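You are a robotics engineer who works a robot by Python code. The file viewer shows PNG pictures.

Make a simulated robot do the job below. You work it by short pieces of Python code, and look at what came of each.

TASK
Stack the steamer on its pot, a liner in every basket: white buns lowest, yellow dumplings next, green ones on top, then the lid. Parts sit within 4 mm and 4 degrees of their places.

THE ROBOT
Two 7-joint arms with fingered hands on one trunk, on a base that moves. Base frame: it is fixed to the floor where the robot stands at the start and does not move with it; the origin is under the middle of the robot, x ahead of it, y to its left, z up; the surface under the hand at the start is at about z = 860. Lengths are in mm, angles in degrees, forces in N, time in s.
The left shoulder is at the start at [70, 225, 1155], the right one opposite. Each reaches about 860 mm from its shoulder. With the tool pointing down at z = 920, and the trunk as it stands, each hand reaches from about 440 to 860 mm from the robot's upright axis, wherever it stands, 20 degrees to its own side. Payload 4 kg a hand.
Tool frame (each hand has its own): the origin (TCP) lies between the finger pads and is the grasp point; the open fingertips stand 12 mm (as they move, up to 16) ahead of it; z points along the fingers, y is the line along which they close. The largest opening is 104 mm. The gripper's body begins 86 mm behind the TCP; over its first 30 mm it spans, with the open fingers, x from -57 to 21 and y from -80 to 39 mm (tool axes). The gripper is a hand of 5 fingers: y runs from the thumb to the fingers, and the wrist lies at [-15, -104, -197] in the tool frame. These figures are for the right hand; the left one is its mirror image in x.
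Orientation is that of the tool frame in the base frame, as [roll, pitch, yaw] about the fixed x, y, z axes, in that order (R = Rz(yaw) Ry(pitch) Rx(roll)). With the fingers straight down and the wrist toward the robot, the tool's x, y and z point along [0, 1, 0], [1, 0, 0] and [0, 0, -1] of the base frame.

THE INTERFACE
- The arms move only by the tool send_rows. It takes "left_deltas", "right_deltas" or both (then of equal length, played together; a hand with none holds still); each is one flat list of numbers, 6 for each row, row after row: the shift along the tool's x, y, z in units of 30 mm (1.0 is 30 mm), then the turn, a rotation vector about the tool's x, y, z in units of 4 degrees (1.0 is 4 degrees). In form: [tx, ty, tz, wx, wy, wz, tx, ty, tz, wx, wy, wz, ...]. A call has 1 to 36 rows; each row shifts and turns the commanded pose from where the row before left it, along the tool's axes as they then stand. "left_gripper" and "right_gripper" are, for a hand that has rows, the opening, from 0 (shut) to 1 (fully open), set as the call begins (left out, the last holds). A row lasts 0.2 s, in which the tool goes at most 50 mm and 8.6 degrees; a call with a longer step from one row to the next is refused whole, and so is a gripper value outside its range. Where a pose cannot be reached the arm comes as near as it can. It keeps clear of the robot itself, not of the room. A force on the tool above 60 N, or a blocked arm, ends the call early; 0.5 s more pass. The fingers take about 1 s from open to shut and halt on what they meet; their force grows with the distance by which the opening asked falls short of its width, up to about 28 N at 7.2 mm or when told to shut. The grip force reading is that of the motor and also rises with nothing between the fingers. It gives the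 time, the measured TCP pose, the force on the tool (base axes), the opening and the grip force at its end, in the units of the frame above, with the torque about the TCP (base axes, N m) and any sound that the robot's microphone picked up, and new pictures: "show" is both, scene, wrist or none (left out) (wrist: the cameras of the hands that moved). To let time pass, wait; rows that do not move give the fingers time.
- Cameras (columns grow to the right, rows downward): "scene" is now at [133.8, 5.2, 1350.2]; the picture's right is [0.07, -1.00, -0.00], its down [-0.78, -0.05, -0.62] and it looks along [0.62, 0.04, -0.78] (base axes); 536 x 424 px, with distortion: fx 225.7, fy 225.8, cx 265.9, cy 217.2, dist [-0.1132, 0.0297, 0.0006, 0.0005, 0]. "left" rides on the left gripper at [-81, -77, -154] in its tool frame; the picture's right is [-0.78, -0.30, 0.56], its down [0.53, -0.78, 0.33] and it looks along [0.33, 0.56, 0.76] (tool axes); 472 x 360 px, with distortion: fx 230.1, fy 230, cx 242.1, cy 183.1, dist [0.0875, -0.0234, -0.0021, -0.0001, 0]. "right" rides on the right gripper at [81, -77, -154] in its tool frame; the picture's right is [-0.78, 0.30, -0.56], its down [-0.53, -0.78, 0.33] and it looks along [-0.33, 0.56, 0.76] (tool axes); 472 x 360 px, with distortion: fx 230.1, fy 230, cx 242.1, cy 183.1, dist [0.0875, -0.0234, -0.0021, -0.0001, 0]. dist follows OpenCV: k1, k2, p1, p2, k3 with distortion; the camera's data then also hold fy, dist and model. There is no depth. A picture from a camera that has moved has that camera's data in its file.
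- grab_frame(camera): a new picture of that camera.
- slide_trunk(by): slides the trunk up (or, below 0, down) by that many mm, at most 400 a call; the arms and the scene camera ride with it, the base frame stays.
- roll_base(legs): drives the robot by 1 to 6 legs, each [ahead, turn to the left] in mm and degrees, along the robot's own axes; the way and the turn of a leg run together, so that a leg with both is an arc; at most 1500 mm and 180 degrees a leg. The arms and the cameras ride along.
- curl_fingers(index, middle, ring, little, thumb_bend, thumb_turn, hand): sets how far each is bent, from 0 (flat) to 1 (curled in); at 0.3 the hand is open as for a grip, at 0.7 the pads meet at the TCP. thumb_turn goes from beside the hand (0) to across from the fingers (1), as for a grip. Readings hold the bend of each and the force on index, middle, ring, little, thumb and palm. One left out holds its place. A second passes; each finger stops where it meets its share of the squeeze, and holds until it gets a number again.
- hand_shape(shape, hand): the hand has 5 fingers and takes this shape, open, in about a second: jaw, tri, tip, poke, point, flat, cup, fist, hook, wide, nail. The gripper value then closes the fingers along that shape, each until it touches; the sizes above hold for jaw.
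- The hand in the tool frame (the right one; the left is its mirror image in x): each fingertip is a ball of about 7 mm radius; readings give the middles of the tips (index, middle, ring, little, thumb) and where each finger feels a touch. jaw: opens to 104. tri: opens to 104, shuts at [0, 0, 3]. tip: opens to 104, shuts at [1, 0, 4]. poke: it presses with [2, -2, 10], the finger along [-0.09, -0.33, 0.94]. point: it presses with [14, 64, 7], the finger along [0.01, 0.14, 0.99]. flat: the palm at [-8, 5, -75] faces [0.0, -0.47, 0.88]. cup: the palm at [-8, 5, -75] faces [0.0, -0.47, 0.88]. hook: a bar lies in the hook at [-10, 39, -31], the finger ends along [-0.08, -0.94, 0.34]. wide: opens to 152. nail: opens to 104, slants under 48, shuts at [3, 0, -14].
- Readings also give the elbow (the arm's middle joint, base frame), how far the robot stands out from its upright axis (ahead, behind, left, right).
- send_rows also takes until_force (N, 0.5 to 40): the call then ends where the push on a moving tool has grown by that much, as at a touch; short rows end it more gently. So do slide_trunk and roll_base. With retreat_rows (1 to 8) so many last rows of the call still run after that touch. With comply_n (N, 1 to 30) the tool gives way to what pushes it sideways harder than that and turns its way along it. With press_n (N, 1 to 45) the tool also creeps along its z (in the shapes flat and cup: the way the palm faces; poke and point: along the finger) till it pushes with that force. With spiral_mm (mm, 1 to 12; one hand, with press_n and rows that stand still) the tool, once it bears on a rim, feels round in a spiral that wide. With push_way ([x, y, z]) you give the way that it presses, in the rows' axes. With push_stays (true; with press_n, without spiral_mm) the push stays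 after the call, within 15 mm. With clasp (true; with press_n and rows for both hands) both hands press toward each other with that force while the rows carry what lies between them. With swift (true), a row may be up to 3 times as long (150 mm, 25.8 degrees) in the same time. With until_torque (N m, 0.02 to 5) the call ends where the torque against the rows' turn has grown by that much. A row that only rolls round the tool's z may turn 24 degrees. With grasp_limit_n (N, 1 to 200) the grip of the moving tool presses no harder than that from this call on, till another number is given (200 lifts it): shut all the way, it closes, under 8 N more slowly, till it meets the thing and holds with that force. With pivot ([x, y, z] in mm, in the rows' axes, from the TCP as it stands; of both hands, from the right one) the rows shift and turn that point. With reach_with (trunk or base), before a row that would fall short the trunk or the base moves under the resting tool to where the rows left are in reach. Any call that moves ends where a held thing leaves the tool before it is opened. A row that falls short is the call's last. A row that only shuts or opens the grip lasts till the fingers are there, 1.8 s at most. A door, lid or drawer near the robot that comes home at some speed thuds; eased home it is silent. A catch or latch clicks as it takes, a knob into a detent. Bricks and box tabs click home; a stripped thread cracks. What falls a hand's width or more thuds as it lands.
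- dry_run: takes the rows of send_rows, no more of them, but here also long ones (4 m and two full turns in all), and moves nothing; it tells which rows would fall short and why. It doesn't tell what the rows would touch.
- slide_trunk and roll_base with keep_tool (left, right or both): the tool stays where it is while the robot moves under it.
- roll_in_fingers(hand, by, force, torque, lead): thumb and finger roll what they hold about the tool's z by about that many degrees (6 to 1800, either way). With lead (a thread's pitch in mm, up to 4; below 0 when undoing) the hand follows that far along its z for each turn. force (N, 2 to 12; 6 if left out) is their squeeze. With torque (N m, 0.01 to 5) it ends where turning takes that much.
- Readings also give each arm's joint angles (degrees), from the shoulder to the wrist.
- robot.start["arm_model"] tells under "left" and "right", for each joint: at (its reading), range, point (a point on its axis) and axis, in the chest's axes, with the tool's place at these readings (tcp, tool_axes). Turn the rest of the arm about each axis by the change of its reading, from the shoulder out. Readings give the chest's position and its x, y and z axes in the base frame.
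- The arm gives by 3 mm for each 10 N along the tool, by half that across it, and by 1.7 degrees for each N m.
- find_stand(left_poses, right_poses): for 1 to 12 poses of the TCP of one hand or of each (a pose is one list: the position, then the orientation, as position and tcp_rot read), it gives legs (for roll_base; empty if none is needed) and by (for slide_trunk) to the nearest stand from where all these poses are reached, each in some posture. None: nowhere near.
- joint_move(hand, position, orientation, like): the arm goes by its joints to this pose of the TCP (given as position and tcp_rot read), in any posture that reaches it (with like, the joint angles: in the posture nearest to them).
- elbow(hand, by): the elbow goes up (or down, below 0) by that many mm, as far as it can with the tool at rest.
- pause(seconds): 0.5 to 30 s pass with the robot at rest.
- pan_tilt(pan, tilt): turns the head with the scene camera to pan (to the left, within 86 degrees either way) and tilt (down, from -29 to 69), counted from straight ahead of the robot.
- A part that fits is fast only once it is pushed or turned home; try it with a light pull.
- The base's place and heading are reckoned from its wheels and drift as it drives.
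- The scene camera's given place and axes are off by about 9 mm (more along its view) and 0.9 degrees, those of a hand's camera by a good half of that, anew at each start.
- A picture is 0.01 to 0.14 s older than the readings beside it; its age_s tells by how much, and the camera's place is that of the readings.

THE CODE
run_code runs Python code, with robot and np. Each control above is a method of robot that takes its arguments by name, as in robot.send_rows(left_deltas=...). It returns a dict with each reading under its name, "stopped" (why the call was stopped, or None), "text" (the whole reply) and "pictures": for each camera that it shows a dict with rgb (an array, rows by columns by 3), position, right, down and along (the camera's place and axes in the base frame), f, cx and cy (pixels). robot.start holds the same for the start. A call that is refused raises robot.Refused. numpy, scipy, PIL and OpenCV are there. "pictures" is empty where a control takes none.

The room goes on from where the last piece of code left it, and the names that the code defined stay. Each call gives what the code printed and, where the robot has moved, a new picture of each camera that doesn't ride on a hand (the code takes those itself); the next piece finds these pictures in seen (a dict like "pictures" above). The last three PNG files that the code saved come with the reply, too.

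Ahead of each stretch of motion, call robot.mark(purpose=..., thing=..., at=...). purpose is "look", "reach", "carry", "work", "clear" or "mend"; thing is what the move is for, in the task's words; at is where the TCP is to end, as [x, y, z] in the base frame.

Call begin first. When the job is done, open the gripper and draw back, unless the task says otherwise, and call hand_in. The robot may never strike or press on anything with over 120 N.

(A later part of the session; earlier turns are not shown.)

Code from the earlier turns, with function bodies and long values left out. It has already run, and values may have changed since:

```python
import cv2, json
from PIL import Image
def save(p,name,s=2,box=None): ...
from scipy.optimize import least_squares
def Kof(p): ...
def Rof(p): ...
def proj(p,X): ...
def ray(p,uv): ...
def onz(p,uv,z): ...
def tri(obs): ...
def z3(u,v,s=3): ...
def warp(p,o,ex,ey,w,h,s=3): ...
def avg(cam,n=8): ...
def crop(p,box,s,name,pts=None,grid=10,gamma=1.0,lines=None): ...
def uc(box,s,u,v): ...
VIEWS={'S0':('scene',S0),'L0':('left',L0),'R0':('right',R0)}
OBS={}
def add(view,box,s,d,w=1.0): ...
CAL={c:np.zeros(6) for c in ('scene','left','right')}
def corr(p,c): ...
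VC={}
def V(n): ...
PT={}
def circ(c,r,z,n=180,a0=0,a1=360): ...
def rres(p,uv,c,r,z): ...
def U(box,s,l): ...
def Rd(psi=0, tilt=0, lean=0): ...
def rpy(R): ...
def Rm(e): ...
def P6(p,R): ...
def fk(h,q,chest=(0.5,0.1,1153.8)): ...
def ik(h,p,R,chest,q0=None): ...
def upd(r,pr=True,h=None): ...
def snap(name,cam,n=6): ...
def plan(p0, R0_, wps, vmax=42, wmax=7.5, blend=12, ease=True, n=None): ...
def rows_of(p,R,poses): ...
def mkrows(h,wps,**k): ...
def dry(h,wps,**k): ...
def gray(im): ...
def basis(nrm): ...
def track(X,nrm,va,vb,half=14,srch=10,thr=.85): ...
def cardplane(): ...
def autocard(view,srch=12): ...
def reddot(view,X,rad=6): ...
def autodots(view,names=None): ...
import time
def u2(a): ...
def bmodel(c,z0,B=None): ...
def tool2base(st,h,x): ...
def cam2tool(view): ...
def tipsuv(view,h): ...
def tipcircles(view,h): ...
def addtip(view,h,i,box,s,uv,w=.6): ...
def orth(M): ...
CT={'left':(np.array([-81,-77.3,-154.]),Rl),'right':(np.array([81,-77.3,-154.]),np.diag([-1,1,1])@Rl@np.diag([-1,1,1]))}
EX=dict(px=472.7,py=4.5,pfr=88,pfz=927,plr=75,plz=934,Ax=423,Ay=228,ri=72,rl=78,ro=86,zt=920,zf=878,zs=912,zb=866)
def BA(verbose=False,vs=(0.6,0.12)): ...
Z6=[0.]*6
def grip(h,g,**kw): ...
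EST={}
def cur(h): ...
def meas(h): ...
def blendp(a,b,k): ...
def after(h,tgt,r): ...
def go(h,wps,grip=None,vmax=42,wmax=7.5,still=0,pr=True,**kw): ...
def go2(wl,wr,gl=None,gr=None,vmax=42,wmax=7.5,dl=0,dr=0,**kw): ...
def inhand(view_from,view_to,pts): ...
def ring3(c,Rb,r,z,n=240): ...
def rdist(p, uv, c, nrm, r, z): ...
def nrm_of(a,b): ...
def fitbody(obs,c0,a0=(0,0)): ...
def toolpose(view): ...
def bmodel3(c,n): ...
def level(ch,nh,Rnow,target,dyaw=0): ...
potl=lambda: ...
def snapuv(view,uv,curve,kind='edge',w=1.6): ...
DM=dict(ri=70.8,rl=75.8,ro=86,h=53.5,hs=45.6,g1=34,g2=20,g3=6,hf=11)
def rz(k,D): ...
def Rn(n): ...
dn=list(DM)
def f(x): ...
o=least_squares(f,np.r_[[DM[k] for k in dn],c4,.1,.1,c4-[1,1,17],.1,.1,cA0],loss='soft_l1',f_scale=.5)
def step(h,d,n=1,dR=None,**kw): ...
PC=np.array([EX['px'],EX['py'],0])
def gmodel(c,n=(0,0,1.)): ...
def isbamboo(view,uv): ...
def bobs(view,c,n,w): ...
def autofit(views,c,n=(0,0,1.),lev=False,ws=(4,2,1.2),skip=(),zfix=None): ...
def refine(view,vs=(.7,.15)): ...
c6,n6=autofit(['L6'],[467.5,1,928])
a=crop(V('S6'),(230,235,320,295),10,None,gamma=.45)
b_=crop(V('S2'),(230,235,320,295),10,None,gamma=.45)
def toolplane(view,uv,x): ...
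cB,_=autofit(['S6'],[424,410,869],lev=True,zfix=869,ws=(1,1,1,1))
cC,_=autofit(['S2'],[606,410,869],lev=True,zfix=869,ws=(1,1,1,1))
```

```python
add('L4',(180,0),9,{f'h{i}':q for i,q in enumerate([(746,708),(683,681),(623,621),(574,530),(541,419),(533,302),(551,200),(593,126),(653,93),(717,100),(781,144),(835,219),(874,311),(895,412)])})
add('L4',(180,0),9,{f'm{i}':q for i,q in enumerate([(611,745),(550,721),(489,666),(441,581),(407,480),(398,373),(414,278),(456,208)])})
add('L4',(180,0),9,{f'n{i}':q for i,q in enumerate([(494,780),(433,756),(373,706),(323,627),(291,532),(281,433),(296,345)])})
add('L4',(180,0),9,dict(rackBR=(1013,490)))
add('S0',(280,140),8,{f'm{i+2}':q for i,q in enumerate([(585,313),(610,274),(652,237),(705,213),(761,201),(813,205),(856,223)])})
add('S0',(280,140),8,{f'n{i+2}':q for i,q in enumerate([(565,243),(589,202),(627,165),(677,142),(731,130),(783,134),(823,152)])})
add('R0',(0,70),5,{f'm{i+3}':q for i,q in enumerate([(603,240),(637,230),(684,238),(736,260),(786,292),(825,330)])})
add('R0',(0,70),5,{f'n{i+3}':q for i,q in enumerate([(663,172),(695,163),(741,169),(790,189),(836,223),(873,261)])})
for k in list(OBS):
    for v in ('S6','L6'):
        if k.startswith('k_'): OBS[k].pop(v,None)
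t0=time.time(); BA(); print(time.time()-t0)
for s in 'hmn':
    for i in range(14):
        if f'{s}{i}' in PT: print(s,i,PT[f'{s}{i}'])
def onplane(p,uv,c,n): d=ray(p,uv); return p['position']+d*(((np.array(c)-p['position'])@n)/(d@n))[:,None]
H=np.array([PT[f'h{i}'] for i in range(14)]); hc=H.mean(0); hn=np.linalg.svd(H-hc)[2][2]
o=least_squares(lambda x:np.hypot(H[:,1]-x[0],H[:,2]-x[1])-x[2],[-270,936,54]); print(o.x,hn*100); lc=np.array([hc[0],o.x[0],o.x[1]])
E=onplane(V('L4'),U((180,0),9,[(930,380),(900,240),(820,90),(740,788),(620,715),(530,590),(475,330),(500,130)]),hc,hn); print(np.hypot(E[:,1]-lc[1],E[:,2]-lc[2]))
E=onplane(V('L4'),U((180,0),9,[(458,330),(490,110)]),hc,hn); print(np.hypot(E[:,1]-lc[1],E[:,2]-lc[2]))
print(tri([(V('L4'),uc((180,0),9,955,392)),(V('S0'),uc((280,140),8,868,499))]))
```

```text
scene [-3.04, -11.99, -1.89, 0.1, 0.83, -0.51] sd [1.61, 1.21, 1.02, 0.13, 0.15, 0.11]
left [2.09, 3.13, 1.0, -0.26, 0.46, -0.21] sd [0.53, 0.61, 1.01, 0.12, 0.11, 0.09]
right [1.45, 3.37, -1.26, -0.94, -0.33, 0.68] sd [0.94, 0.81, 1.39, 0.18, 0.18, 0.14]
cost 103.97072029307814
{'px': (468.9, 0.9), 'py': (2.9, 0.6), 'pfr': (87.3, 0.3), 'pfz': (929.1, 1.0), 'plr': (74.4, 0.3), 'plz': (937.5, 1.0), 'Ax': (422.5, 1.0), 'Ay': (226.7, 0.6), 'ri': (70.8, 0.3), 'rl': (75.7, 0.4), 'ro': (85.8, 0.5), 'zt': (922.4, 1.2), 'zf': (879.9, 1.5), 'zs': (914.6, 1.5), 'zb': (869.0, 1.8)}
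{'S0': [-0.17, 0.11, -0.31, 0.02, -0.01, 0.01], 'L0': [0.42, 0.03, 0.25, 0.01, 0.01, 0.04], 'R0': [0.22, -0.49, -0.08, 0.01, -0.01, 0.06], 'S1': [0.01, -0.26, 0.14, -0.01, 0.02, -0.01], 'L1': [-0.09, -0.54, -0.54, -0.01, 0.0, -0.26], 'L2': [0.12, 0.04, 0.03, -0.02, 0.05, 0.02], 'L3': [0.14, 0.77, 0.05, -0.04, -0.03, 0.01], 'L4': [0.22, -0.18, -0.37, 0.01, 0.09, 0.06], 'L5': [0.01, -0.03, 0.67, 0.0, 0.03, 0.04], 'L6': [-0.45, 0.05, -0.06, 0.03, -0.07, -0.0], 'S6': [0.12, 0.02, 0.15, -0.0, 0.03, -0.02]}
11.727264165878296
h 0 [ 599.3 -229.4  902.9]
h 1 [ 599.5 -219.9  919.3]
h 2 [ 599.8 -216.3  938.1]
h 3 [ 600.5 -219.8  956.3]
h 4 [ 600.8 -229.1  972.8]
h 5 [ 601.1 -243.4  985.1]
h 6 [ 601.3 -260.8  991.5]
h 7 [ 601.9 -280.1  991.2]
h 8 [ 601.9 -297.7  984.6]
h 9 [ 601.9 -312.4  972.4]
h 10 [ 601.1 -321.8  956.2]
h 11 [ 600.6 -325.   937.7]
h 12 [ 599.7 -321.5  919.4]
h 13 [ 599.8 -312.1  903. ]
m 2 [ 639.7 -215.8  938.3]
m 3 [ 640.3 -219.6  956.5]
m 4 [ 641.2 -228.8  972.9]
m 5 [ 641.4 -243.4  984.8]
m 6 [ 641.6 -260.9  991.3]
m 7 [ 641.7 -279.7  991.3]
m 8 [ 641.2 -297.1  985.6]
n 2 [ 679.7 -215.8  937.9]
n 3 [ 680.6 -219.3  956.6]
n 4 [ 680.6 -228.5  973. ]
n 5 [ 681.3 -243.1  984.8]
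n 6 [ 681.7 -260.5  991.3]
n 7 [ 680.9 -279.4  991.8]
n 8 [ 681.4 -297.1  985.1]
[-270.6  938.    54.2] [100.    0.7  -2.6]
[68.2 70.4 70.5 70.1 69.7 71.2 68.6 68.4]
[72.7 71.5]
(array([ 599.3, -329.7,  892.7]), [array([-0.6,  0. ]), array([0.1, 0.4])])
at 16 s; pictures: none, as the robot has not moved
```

```python
EST['left']=toolpose('L6'); EST['right']=blendp(meas('right'),toolpose('R0'),.5)
robot.mark(purpose='clear',thing='first basket',at=[385,290,1070])
r=grip('left',0.3)
p0,R0_=cur('left')
r=go('left',[(p0+[-3,3,55],None,28),(np.array([385,290,1075.]),Rd(-45))],grip=0.34)
L7=snap('L7','left'); S7=snap('S7','scene')
for v in ('L7','S7'): autocard(v,6); autodots(v); refine(v)
c1,n1=autofit(['L7'],c6); autofit(['S7'],c6); c1,n1=autofit(['L7','S7'],c6)
crop(V('L7'),(150,0,400,180),6,'a.png',lines=[proj(V('L7'),l) for l in gmodel(c1,n1)[::4]])
crop(V('S7'),(215,195,325,295),10,'b.png',gamma=.7)
```

```text
t 17.2 stopped: None
  left [412.2, 59.0, 963.9] [168.6, 0.2, 44.9] F [0.0, 0.3, 0.4] T [0.0, -0.03, 0.0] w 31.5 gf 0.0 ff [0.0, 0.0, 0.1, 0.0, 0.0, 0.0] elb [169.5, 416.4, 1036.4]
   tips [[-7.1, 23.2, 4.3], [8.9, 22.8, 4.4], [24.9, -8.4, -56.7], [37.7, -8.7, -65.1], [0.0, -24.1, 2.2]]
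t 19.6 stopped: None
  left [386.2, 290.1, 1074.6] [179.5, 0.1, 45.0] F [-0.2, 0.1, 0.5] T [-0.04, 0.04, 0.0] w 35.1 gf 0.1 ff [0.1, 0.1, 0.1, 0.0, 0.1, 0.1] elb [70.9, 546.7, 1211.8]
L7 card matches 34
L7 adj [0.28, 0.15, 0.02, -0.02, 0.17, -0.01] 33
S7 card matches 60
S7 siu1 [-0.   0.1]
S7 siu2 [-0.2  0.1]
S7 siu3 [0.  0.1]
S7 siu4 [-0.   0.1]
S7 adj [0.02, -0.02, -0.08, -0.0, 0.01, -0.02] 64
['L7'] centre [464.8   4.1 933.6] tilt [0.6 0.3] med 0.06 n 50
['S7'] centre [466.2   2.  931.9] tilt [0.6 0.1] med 0.06 n 72
['L7', 'S7'] centre [467.3   2.2 930.6] tilt [-0.1 -0. ] med 0.06 n 120
at 20 s; pictures: scene, a.png, b.png
```

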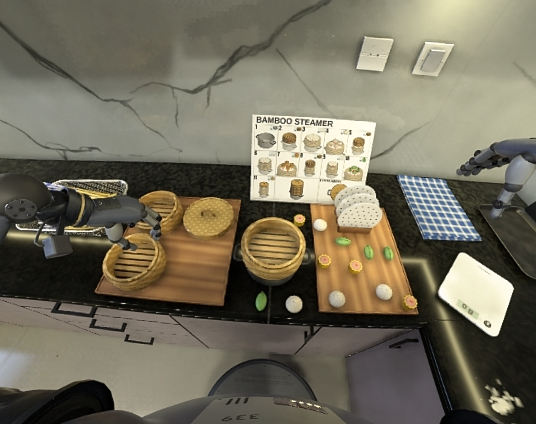

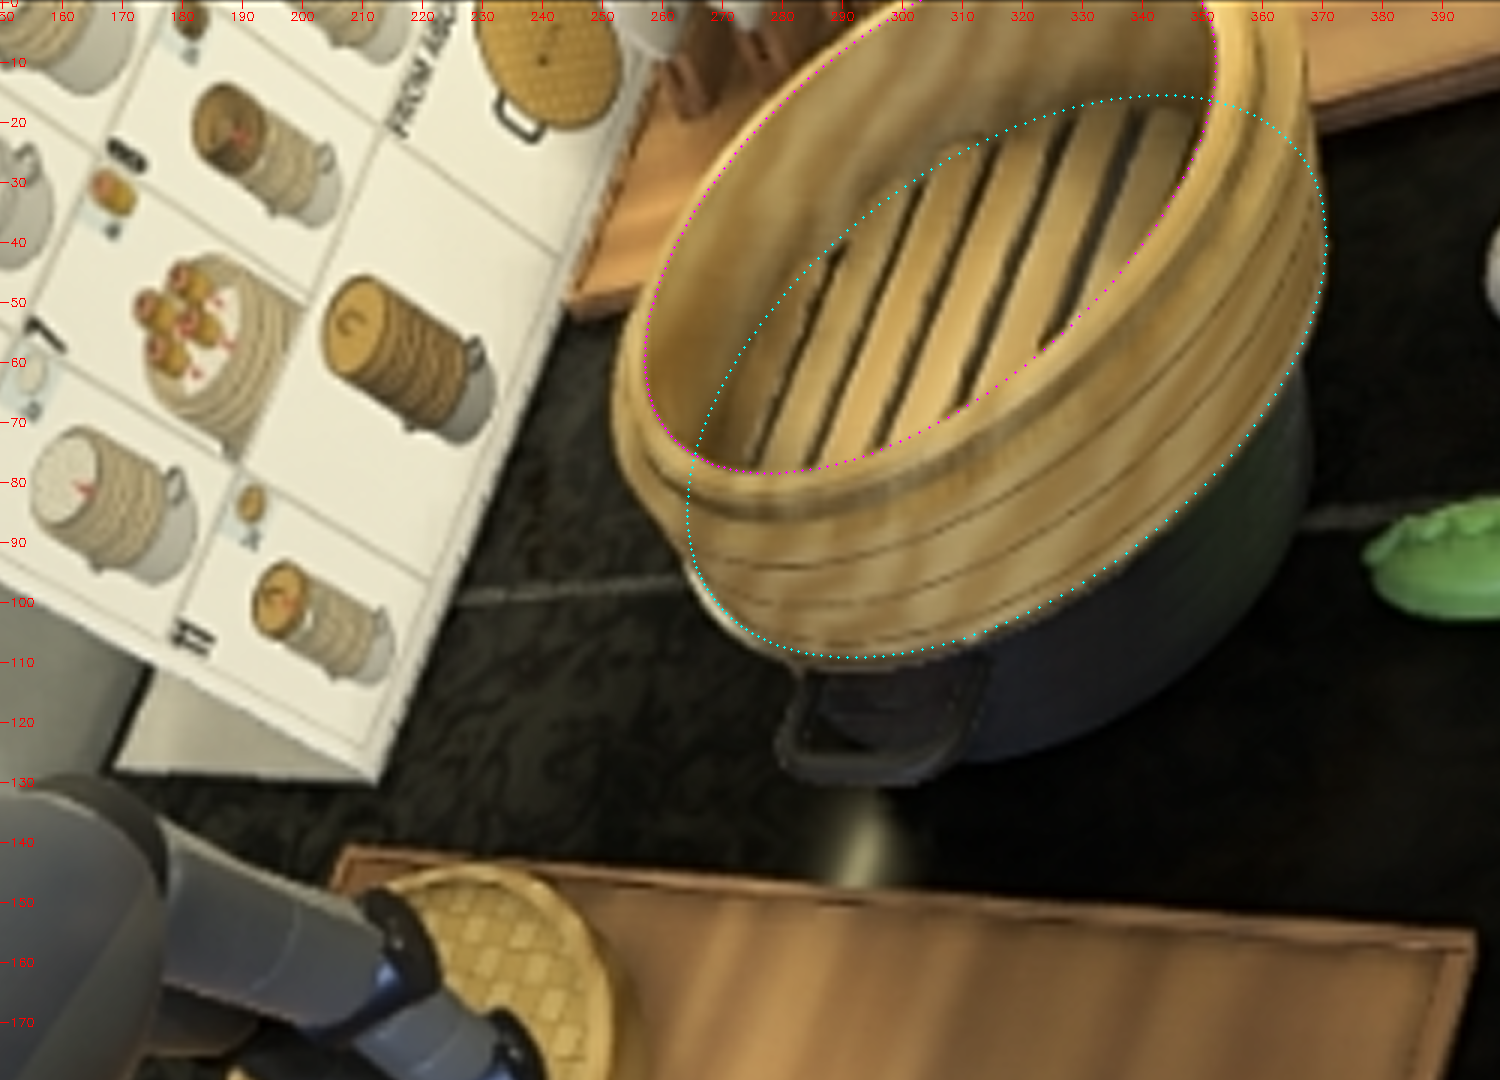

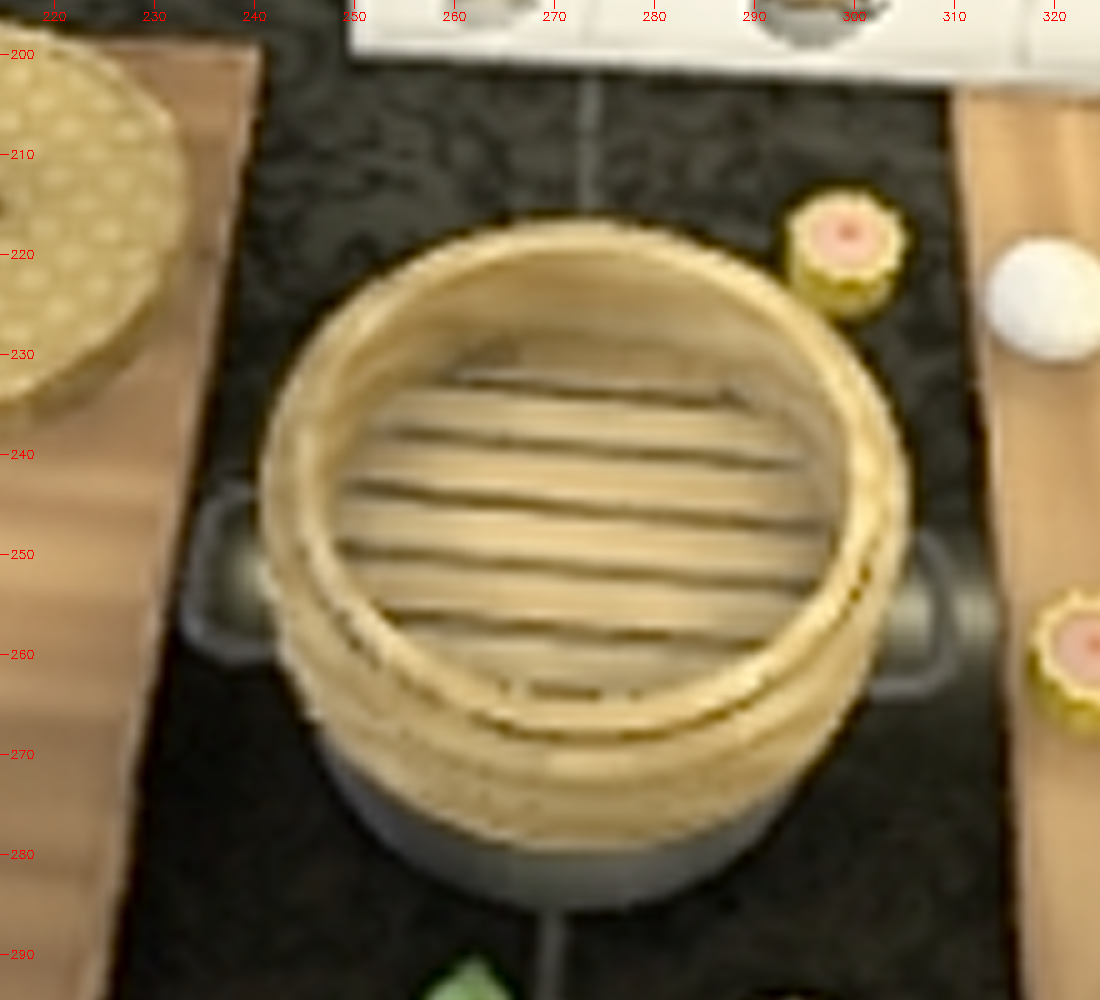

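```python
robot.mark(purpose='reach',thing='first liner',at=[603,-270.6,998])
w=[(np.array([601.5,-270.6,1035.]),Rd(0))]
r=upd(robot.hand_shape(shape='tri',hand='right'),h='right')
r=go('right',w,grip=0.16); print(r['right_fingertips'])
R1=snap('R1','right'); autocard('R1',12); autodots('R1',['siu1','siu2'])
crop(V('R1'),(0,0,472,360),3,'a.png',grid=20,pts=proj(V('R1'),[PT[k] for k in PT if k[0] in 'hmn' and k[1:].isdigit()]))
```

```text
t 20.5 stopped: None
  right [460.0, -388.1, 1213.6] [-179.8, 0.1, 90.0] F [0.3, 0.1, 0.1] T [0.02, -0.02, 0.05] w 102.1 gf 0.2 ff [0.0, 0.0, 0.0, 0.0, 0.0, 0.1] elb [128.3, -551.4, 1262.8]
t 22.6 stopped: None
  right [599.3, -270.1, 1036.0] [-179.8, 0.1, 90.0] F [0.3, 0.3, 1.0] T [0.01, 0.06, 0.01] w 15.5 gf 0.1 ff [0.0, 0.0, 0.0, 0.1, 0.0, 0.1] elb [258.9, -459.4, 1141.5]
[[9.0, 14.7, 3.8], [-9.1, 14.7, 4.2], [-25.5, -6.9, -55.2], [-37.4, -8.2, -62.9], [0.4, -16.2, 3.1]]
R1 card matches 20
R1 siu1 [-0.1  0.8]
at 23 s; pictures: scene, a.png
```

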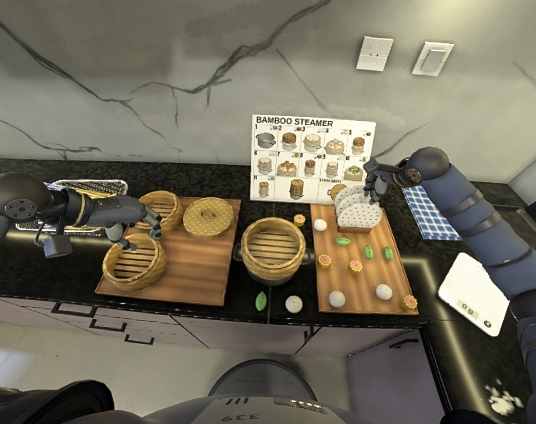

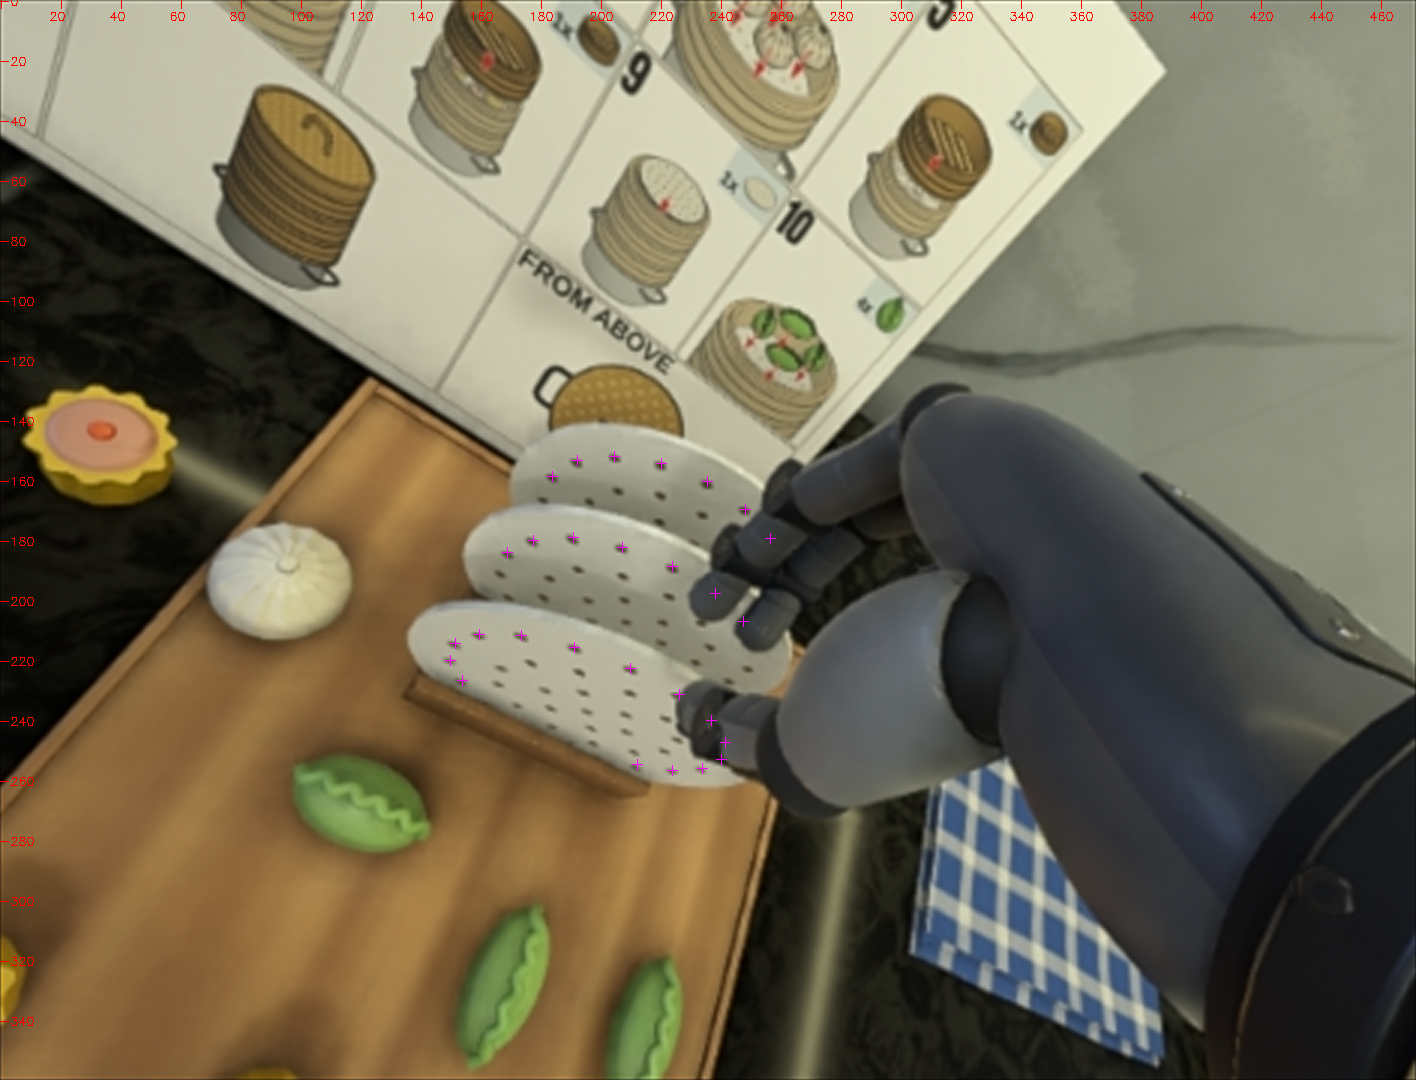

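```python
def darkblob(view,q,w=3):
    g=cv2.GaussianBlur(gray(VIEWS[view][1]['rgb']),(0,0),.6); x,y=int(round(q[0])),int(round(q[1]))
    if x<6 or y<6 or x>g.shape[1]-7 or y>g.shape[0]-7: return None
    P=g[y-w:y+w+1,x-w:x+w+1]; bg=np.percentile(P,70)
    ring=np.r_[P[0],P[-1],P[:,0],P[:,-1]]
    if bg<120 or bg-P.min()<18 or ring.min()<bg-.5*(bg-P.min()): return None
    W_=np.clip(bg-P-.3*(bg-P.min()),0,None); yy,xx=np.mgrid[-w:w+1,-w:w+1]
    return np.array([x+(W_*xx).sum()/W_.sum(),y+(W_*yy).sum()/W_.sum()])
def autoholes(view,sets='hmn'):
    n=0
    for k in list(PT):
        if k[0] in sets and k[1:].isdigit():
            q=darkblob(view,proj(V(view),PT[k])[0])
            if q is not None: OBS[k][view]=(q,1.5); n+=1
    print(view,'holes',n)
autoholes('R1')
for k in list(OBS):
    for v in ('S7',): OBS[k].pop(v,None)
addtip('R1','right',0,(0,0),3,(712,598));addtip('R1','right',1,(0,0),3,(760,629))
add('R1',(0,0),3,dict(cTR=(1166,71),RbFL=(372,376)))
BA(); print(PT['h6'],PT['h7'],PT['m6'],PT['n6'],toolpose('R1')[0],EST['right'][0])
def truetool(view):
    cam,p=VIEWS[view]; return (lambda q:(q['position']-Rof(q)@CT[cam][1].T@CT[cam][0],Rof(q)@CT[cam][1].T))(corr(p,VC.get(view,np.zeros(6))))
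EST['right']=blendp(EST['right'],truetool('R1'),.7); print(EST['right'][0],rpy(EST['right'][1]))
```

```text
R1 holes 17
scene [-3.76, -12.25, -1.85, 0.06, 0.88, -0.46] sd [1.51, 1.17, 0.99, 0.12, 0.14, 0.1]
left [1.91, 3.27, 0.97, -0.24, 0.52, -0.17] sd [0.52, 0.58, 0.96, 0.11, 0.1, 0.08]
right [1.42, 3.13, -1.79, -0.97, -0.37, 0.67] sd [0.65, 0.66, 1.13, 0.15, 0.14, 0.11]
cost 113.73613163997656
{'px': (468.7, 0.8), 'py': (3.0, 0.5), 'pfr': (87.2, 0.3), 'pfz': (929.3, 1.0), 'plr': (74.4, 0.3), 'plz': (937.7, 0.9), 'Ax': (422.4, 1.0), 'Ay': (226.8, 0.6), 'ri': (70.7, 0.3), 'rl': (75.7, 0.4), 'ro': (85.8, 0.5), 'zt': (922.7, 1.1), 'zf': (880.2, 1.4), 'zs': (914.9, 1.4), 'zb': (869.3, 1.7)}
{'S0': [-0.16, 0.14, -0.33, 0.02, -0.01, 0.01], 'L0': [0.49, 0.05, 0.31, 0.01, -0.0, 0.05], 'R0': [0.18, -0.48, 0.09, -0.04, 0.01, 0.09], 'S1': [-0.01, -0.29, 0.16, -0.02, 0.02, -0.01], 'L1': [-0.21, -0.56, -0.53, -0.01, -0.02, -0.25], 'L2': [0.07, 0.03, 0.01, -0.01, 0.02, 0.02], 'L3': [0.07, 0.76, 0.04, -0.04, -0.04, 0.01], 'L4': [0.21, -0.13, -0.43, 0.01, 0.08, 0.06], 'L5': [0.0, 0.01, 0.58, 0.0, 0.02, 0.04], 'L6': [-0.48, 0.06, -0.05, 0.03, -0.08, -0.01], 'S6': [0.12, 0.02, 0.15, -0.01, 0.02, -0.02], 'L7': [0.27, 0.08, 0.09, -0.03, 0.14, -0.0], 'R1': [0.31, -0.13, -0.18, 0.07, 0.01, -0.04]}
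[ 601.2 -261.   991.4] [ 601.5 -280.   991.2] [ 641.3 -261.   991.2] [ 681.1 -260.6  991.2] [ 600.7 -270.  1035.1] [ 600.7 -270.4 1035.3]
[ 600.9 -270.1 1035.5] [-179.8    0.    90. ]
at 23 s; pictures: none, as the robot has not moved
```

```python
r=go('right',[(np.array([602.8,-270.6,998.]),Rd(0))],vmax=18)
if r['stopped'] is None and np.linalg.norm(r['right_ft_force'])<2.2:
    r=grip('right',0.0,grasp_limit_n=24)
R2=snap('R2','right'); crop(V('R2'),(80,100,330,300),6,'a.png',pts=proj(V('R2'),[PT[k] for k in PT if k[0] in 'h' and k[1:].isdigit()]),gamma=.8)
```

```text
t 23.7 stopped: None
  right [603.4, -271.0, 997.3] [179.7, -0.1, 90.1] F [-0.6, 0.3, -0.1] T [0.02, 0.01, 0.0] w 15.4 gf 0.0 ff [0.0, 0.0, 0.2, 0.0, 0.0, 0.0] elb [244.5, -456.3, 1129.0]
t 24.8 stopped: None
  right [603.8, -271.3, 997.5] [179.7, 0.0, 90.0] F [-0.3, 0.6, -0.8] T [-0.01, 0.0, -0.03] w 0.1 gf 24.0 ff [8.5, 7.4, 0.1, 0.0, 15.9, 0.0] elb [244.5, -456.3, 1129.0]
   right_touch [[7.9, 1.2, 4.2], [-8.7, 0.8, 2.6], None, None, [0.2, -2.7, 2.4]]
   tips [[8.2, 5.5, 3.5], [-9.1, 6.2, 2.6], [-25.3, -6.4, -57.0], [-36.0, -8.1, -62.3], [-0.4, -7.8, 2.4]]
at 25 s; pictures: scene, a.png
```

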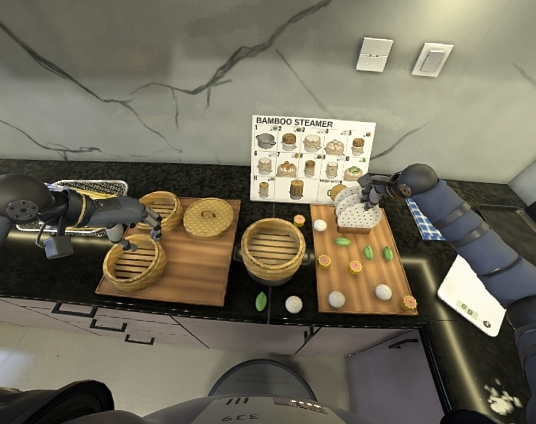

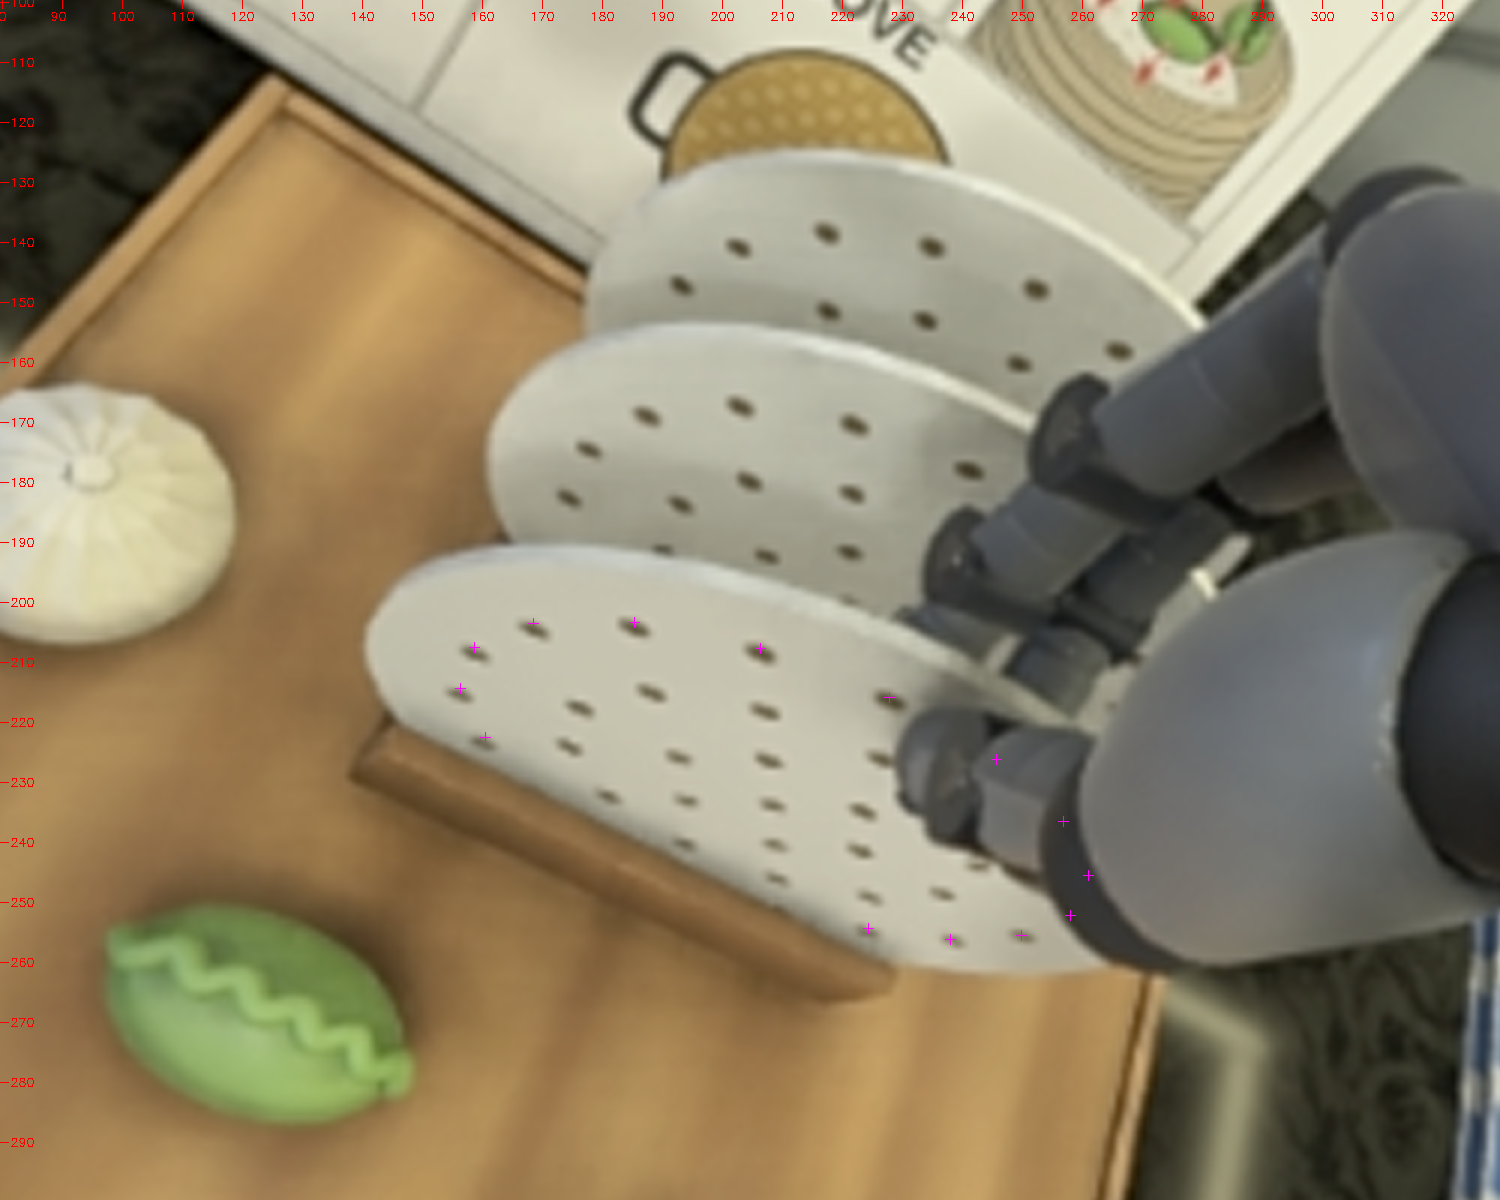

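```python
autocard('R2',8); refine('R2')
H=np.array([PT[f'h{i}'] for i in range(14)]); hc=H.mean(0); hn=np.linalg.svd(H-hc)[2][2]; hn*=np.sign(hn[0])
o=least_squares(lambda x:np.hypot(H[:,1]-x[0],H[:,2]-x[1])-x[2],[-270,936,54]); lc=np.array([hc[0]+0.026*(o.x[1]-hc[2]),o.x[0],o.x[1]])
E=onplane(V('L4'),U((180,0),9,[(679,205),(743,218),(627,249),(603,343),(617,455),(659,550),(719,605),(779,608),(825,562),(845,479),(838,377),(801,283),(705,312),(668,379),(696,482),(756,513),(791,447),(767,348),(732,415)]),hc,hn)
print(np.c_[np.hypot(E[:,1]-lc[1],E[:,2]-lc[2]),np.degrees(np.arctan2(E[:,2]-lc[2],E[:,1]-lc[1]))].T, np.degrees(np.arctan2(H[:,2]-lc[2],H[:,1]-lc[1])))
E=onplane(V('R2'),U((80,100),6,[(366,650),(385,708),(400,598),(1000,975),(900,965),(1100,968)]),hc-[0.5,0,0],hn); print('edge r',np.hypot(E[:,1]-lc[1],E[:,2]-lc[2]))
E=onplane(V('R2'),U((80,100),6,[(488,470),(500,525),(530,390)]),PT['m6']-[0.5,0,0],hn); print('edge r2',np.hypot(E[:,1]-lc[1],E[:,2]-lc[2]))
pt,Rt=truetool('R2'); print('liner in tool',Rt.T@(lc-pt),Rt.T@hn*100)
EST['right']=blendp(EST['right'],(pt,Rt),.6)
C1=np.array([467.5,2.2,0]); Z0=930.
def lin_pose(psi,th,center,lt=np.array([0,-.5,59.5])):
    R=Rd(psi,90-th); return np.array(center,float)-R@lt,R
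hp,hR=lin_pose(55,37,C1+4*u2(55)+[0,0,Z0+53.5+12+43])
p0,R0_=cur('right')
w=[(p0+[0,0,40],None,25),(np.array([565,-245,1095.]),Rd(10,8)),(np.array([470,-130,1110.]),Rd(45,40)),(hp+[0,-8,12],hR),(hp,hR,20)]
def linpts(p,R,lt=np.array([0,-.5,59.5])):
    a=np.linspace(0,2*np.pi,60); return p+(lt+69*np.c_[np.cos(a),0*a,np.sin(a)])@R.T
def chk(ps,top,rack):
    for p,R in ps:
        X=linpts(p,R); r=np.hypot(*(X-C1)[:,:2].T); dS=np.maximum(r-86,X[:,2]-top).min()
        dR=min([np.hypot(X[:,0]-x,np.maximum(np.hypot(X[:,1]+270.6,X[:,2]-938)-69,0)).min() for x in rack] or [999])
        print(np.round(p),'low',round(X[:,2].min()),'stack',round(dS),'rack',round(dR))
chk(plan(p0,R0_,w,vmax=38),Z0+53.5,[642,682]); dry('right',w,vmax=38)
```

```text
R2 card matches 14
R2 adj [0.37, -0.13, -0.72, 0.1, 0.01, 0.08] 14
[[  36.    36.1   36.1   36.2   35.8   36.1   36.    36.    36.2   36.1   36.6   36.3   18.1   18.4   17.9   17.9   18.4   18.4    0.3]
 [ 120.   150.    90.2   59.9   29.9    0.4  -29.7  -59.9  -90.2 -120.  -150.2 -179.8  119.5   60.3   -0.   -60.5 -121.  -179.6 -144.8]] [ -40.4  -20.     0.2   19.8   40.    60.1   80.   100.2  120.2  140.6  160.5 -179.7 -159.8 -139.9]
edge r [69.2 70.5 68.1 68.5 69.4 68.9]
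edge r2 [69.1 69.7 68.5]
liner in tool [ 0.5 -3.7 60.3] [ 0.8 99.9  3.4]
[ 603. -271. 1007.] low 879 stack 159 rack 39
[ 603. -270. 1030.] low 902 stack 158 rack 39
[ 591. -262. 1057.] low 929 stack 144 rack 44
[ 572. -249. 1084.] low 957 stack 122 rack 51
[ 556. -234. 1096.] low 970 stack 99 rack 56
[ 541. -216. 1099.] low 975 stack 74 rack 58
[ 527. -199. 1101.] low 981 stack 52 rack 62
[ 512. -181. 1103.] low 987 stack 37 rack 73
[ 498. -164. 1106.] low 995 stack 25 rack 89
[ 484. -147. 1108.] low 1003 stack 22 rack 111
[ 470. -126. 1108.] low 1010 stack 26 rack 137
[ 459.  -94. 1101.] low 1010 stack 26 rack 167
[ 449.  -61. 1092.] low 1009 stack 26 rack 199
[ 443.  -38. 1081.] low 1003 stack 19 rack 219
[ 443.  -33. 1075.] low 997 stack 13 rack 221
every row is in reach
right fingertips at the last pose, as now bent (base frame): [[440.0, -24.0, 1077.0], [454.0, -34.0, 1078.0], [435.0, -89.0, 1103.0], [441.0, -100.0, 1106.0], [442.0, -36.0, 1068.0]]
at 25 s; pictures: scene
```

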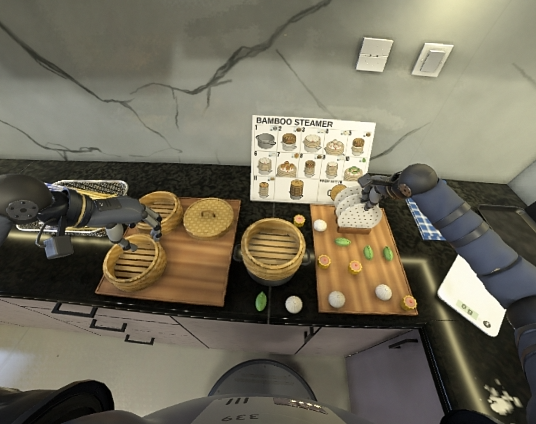

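```python
hp,hR=lin_pose(55,37,C1+4*u2(55)+[0,0,Z0+53.5+32+43])
robot.mark(purpose='carry',thing='first liner',at=lin_pose(55,37,C1+8*u2(55)+[0,0,984.5])[0].tolist())
w=[(p0+[0,0,42],None,22),(np.array([565,-245,1105.]),Rd(10,8)),(np.array([470,-130,1128.]),Rd(45,40)),(hp,hR,30)]
r=go('right',w,vmax=38,still=2); print(r['right_mean force'],r['right_fingertips'],r['right_joint angles'])
R3=snap('R3','right'); L8=snap('L8','left'); S8=snap('S8','scene')
save(R3,'a.png',3); crop(V('L8'),(170,0,400,140),6,'b.png'); crop(V('S8'),(215,180,375,310),8,'c.png',gamma=.8)
```

```text
t 28.6 stopped: None
  right [441.2, -33.4, 1094.7] [126.7, 0.0, 145.3] F [0.0, -0.4, -0.3] T [-0.02, 0.01, -0.02] w 0.0 gf 24.1 ff [8.5, 12.0, 0.0, 0.0, 20.7, 0.0] elb [151.9, -469.9, 1082.8]
   right_touch [[10.0, -3.2, 2.4], [-9.0, 4.2, 4.6], None, None, [-0.6, -2.3, 3.4]]
[0.02, -0.06, -0.39] [[11.9, 2.2, 3.6], [-8.1, 8.4, 3.9], [-24.9, -5.3, -66.0], [-36.5, -4.8, -70.3], [-3.4, -5.9, 2.3]] [18.2, 51.0, -42.4, 131.0, 36.2, -11.1, 13.8]
at 29 s; pictures: scene, a.png, b.png, c.png
```

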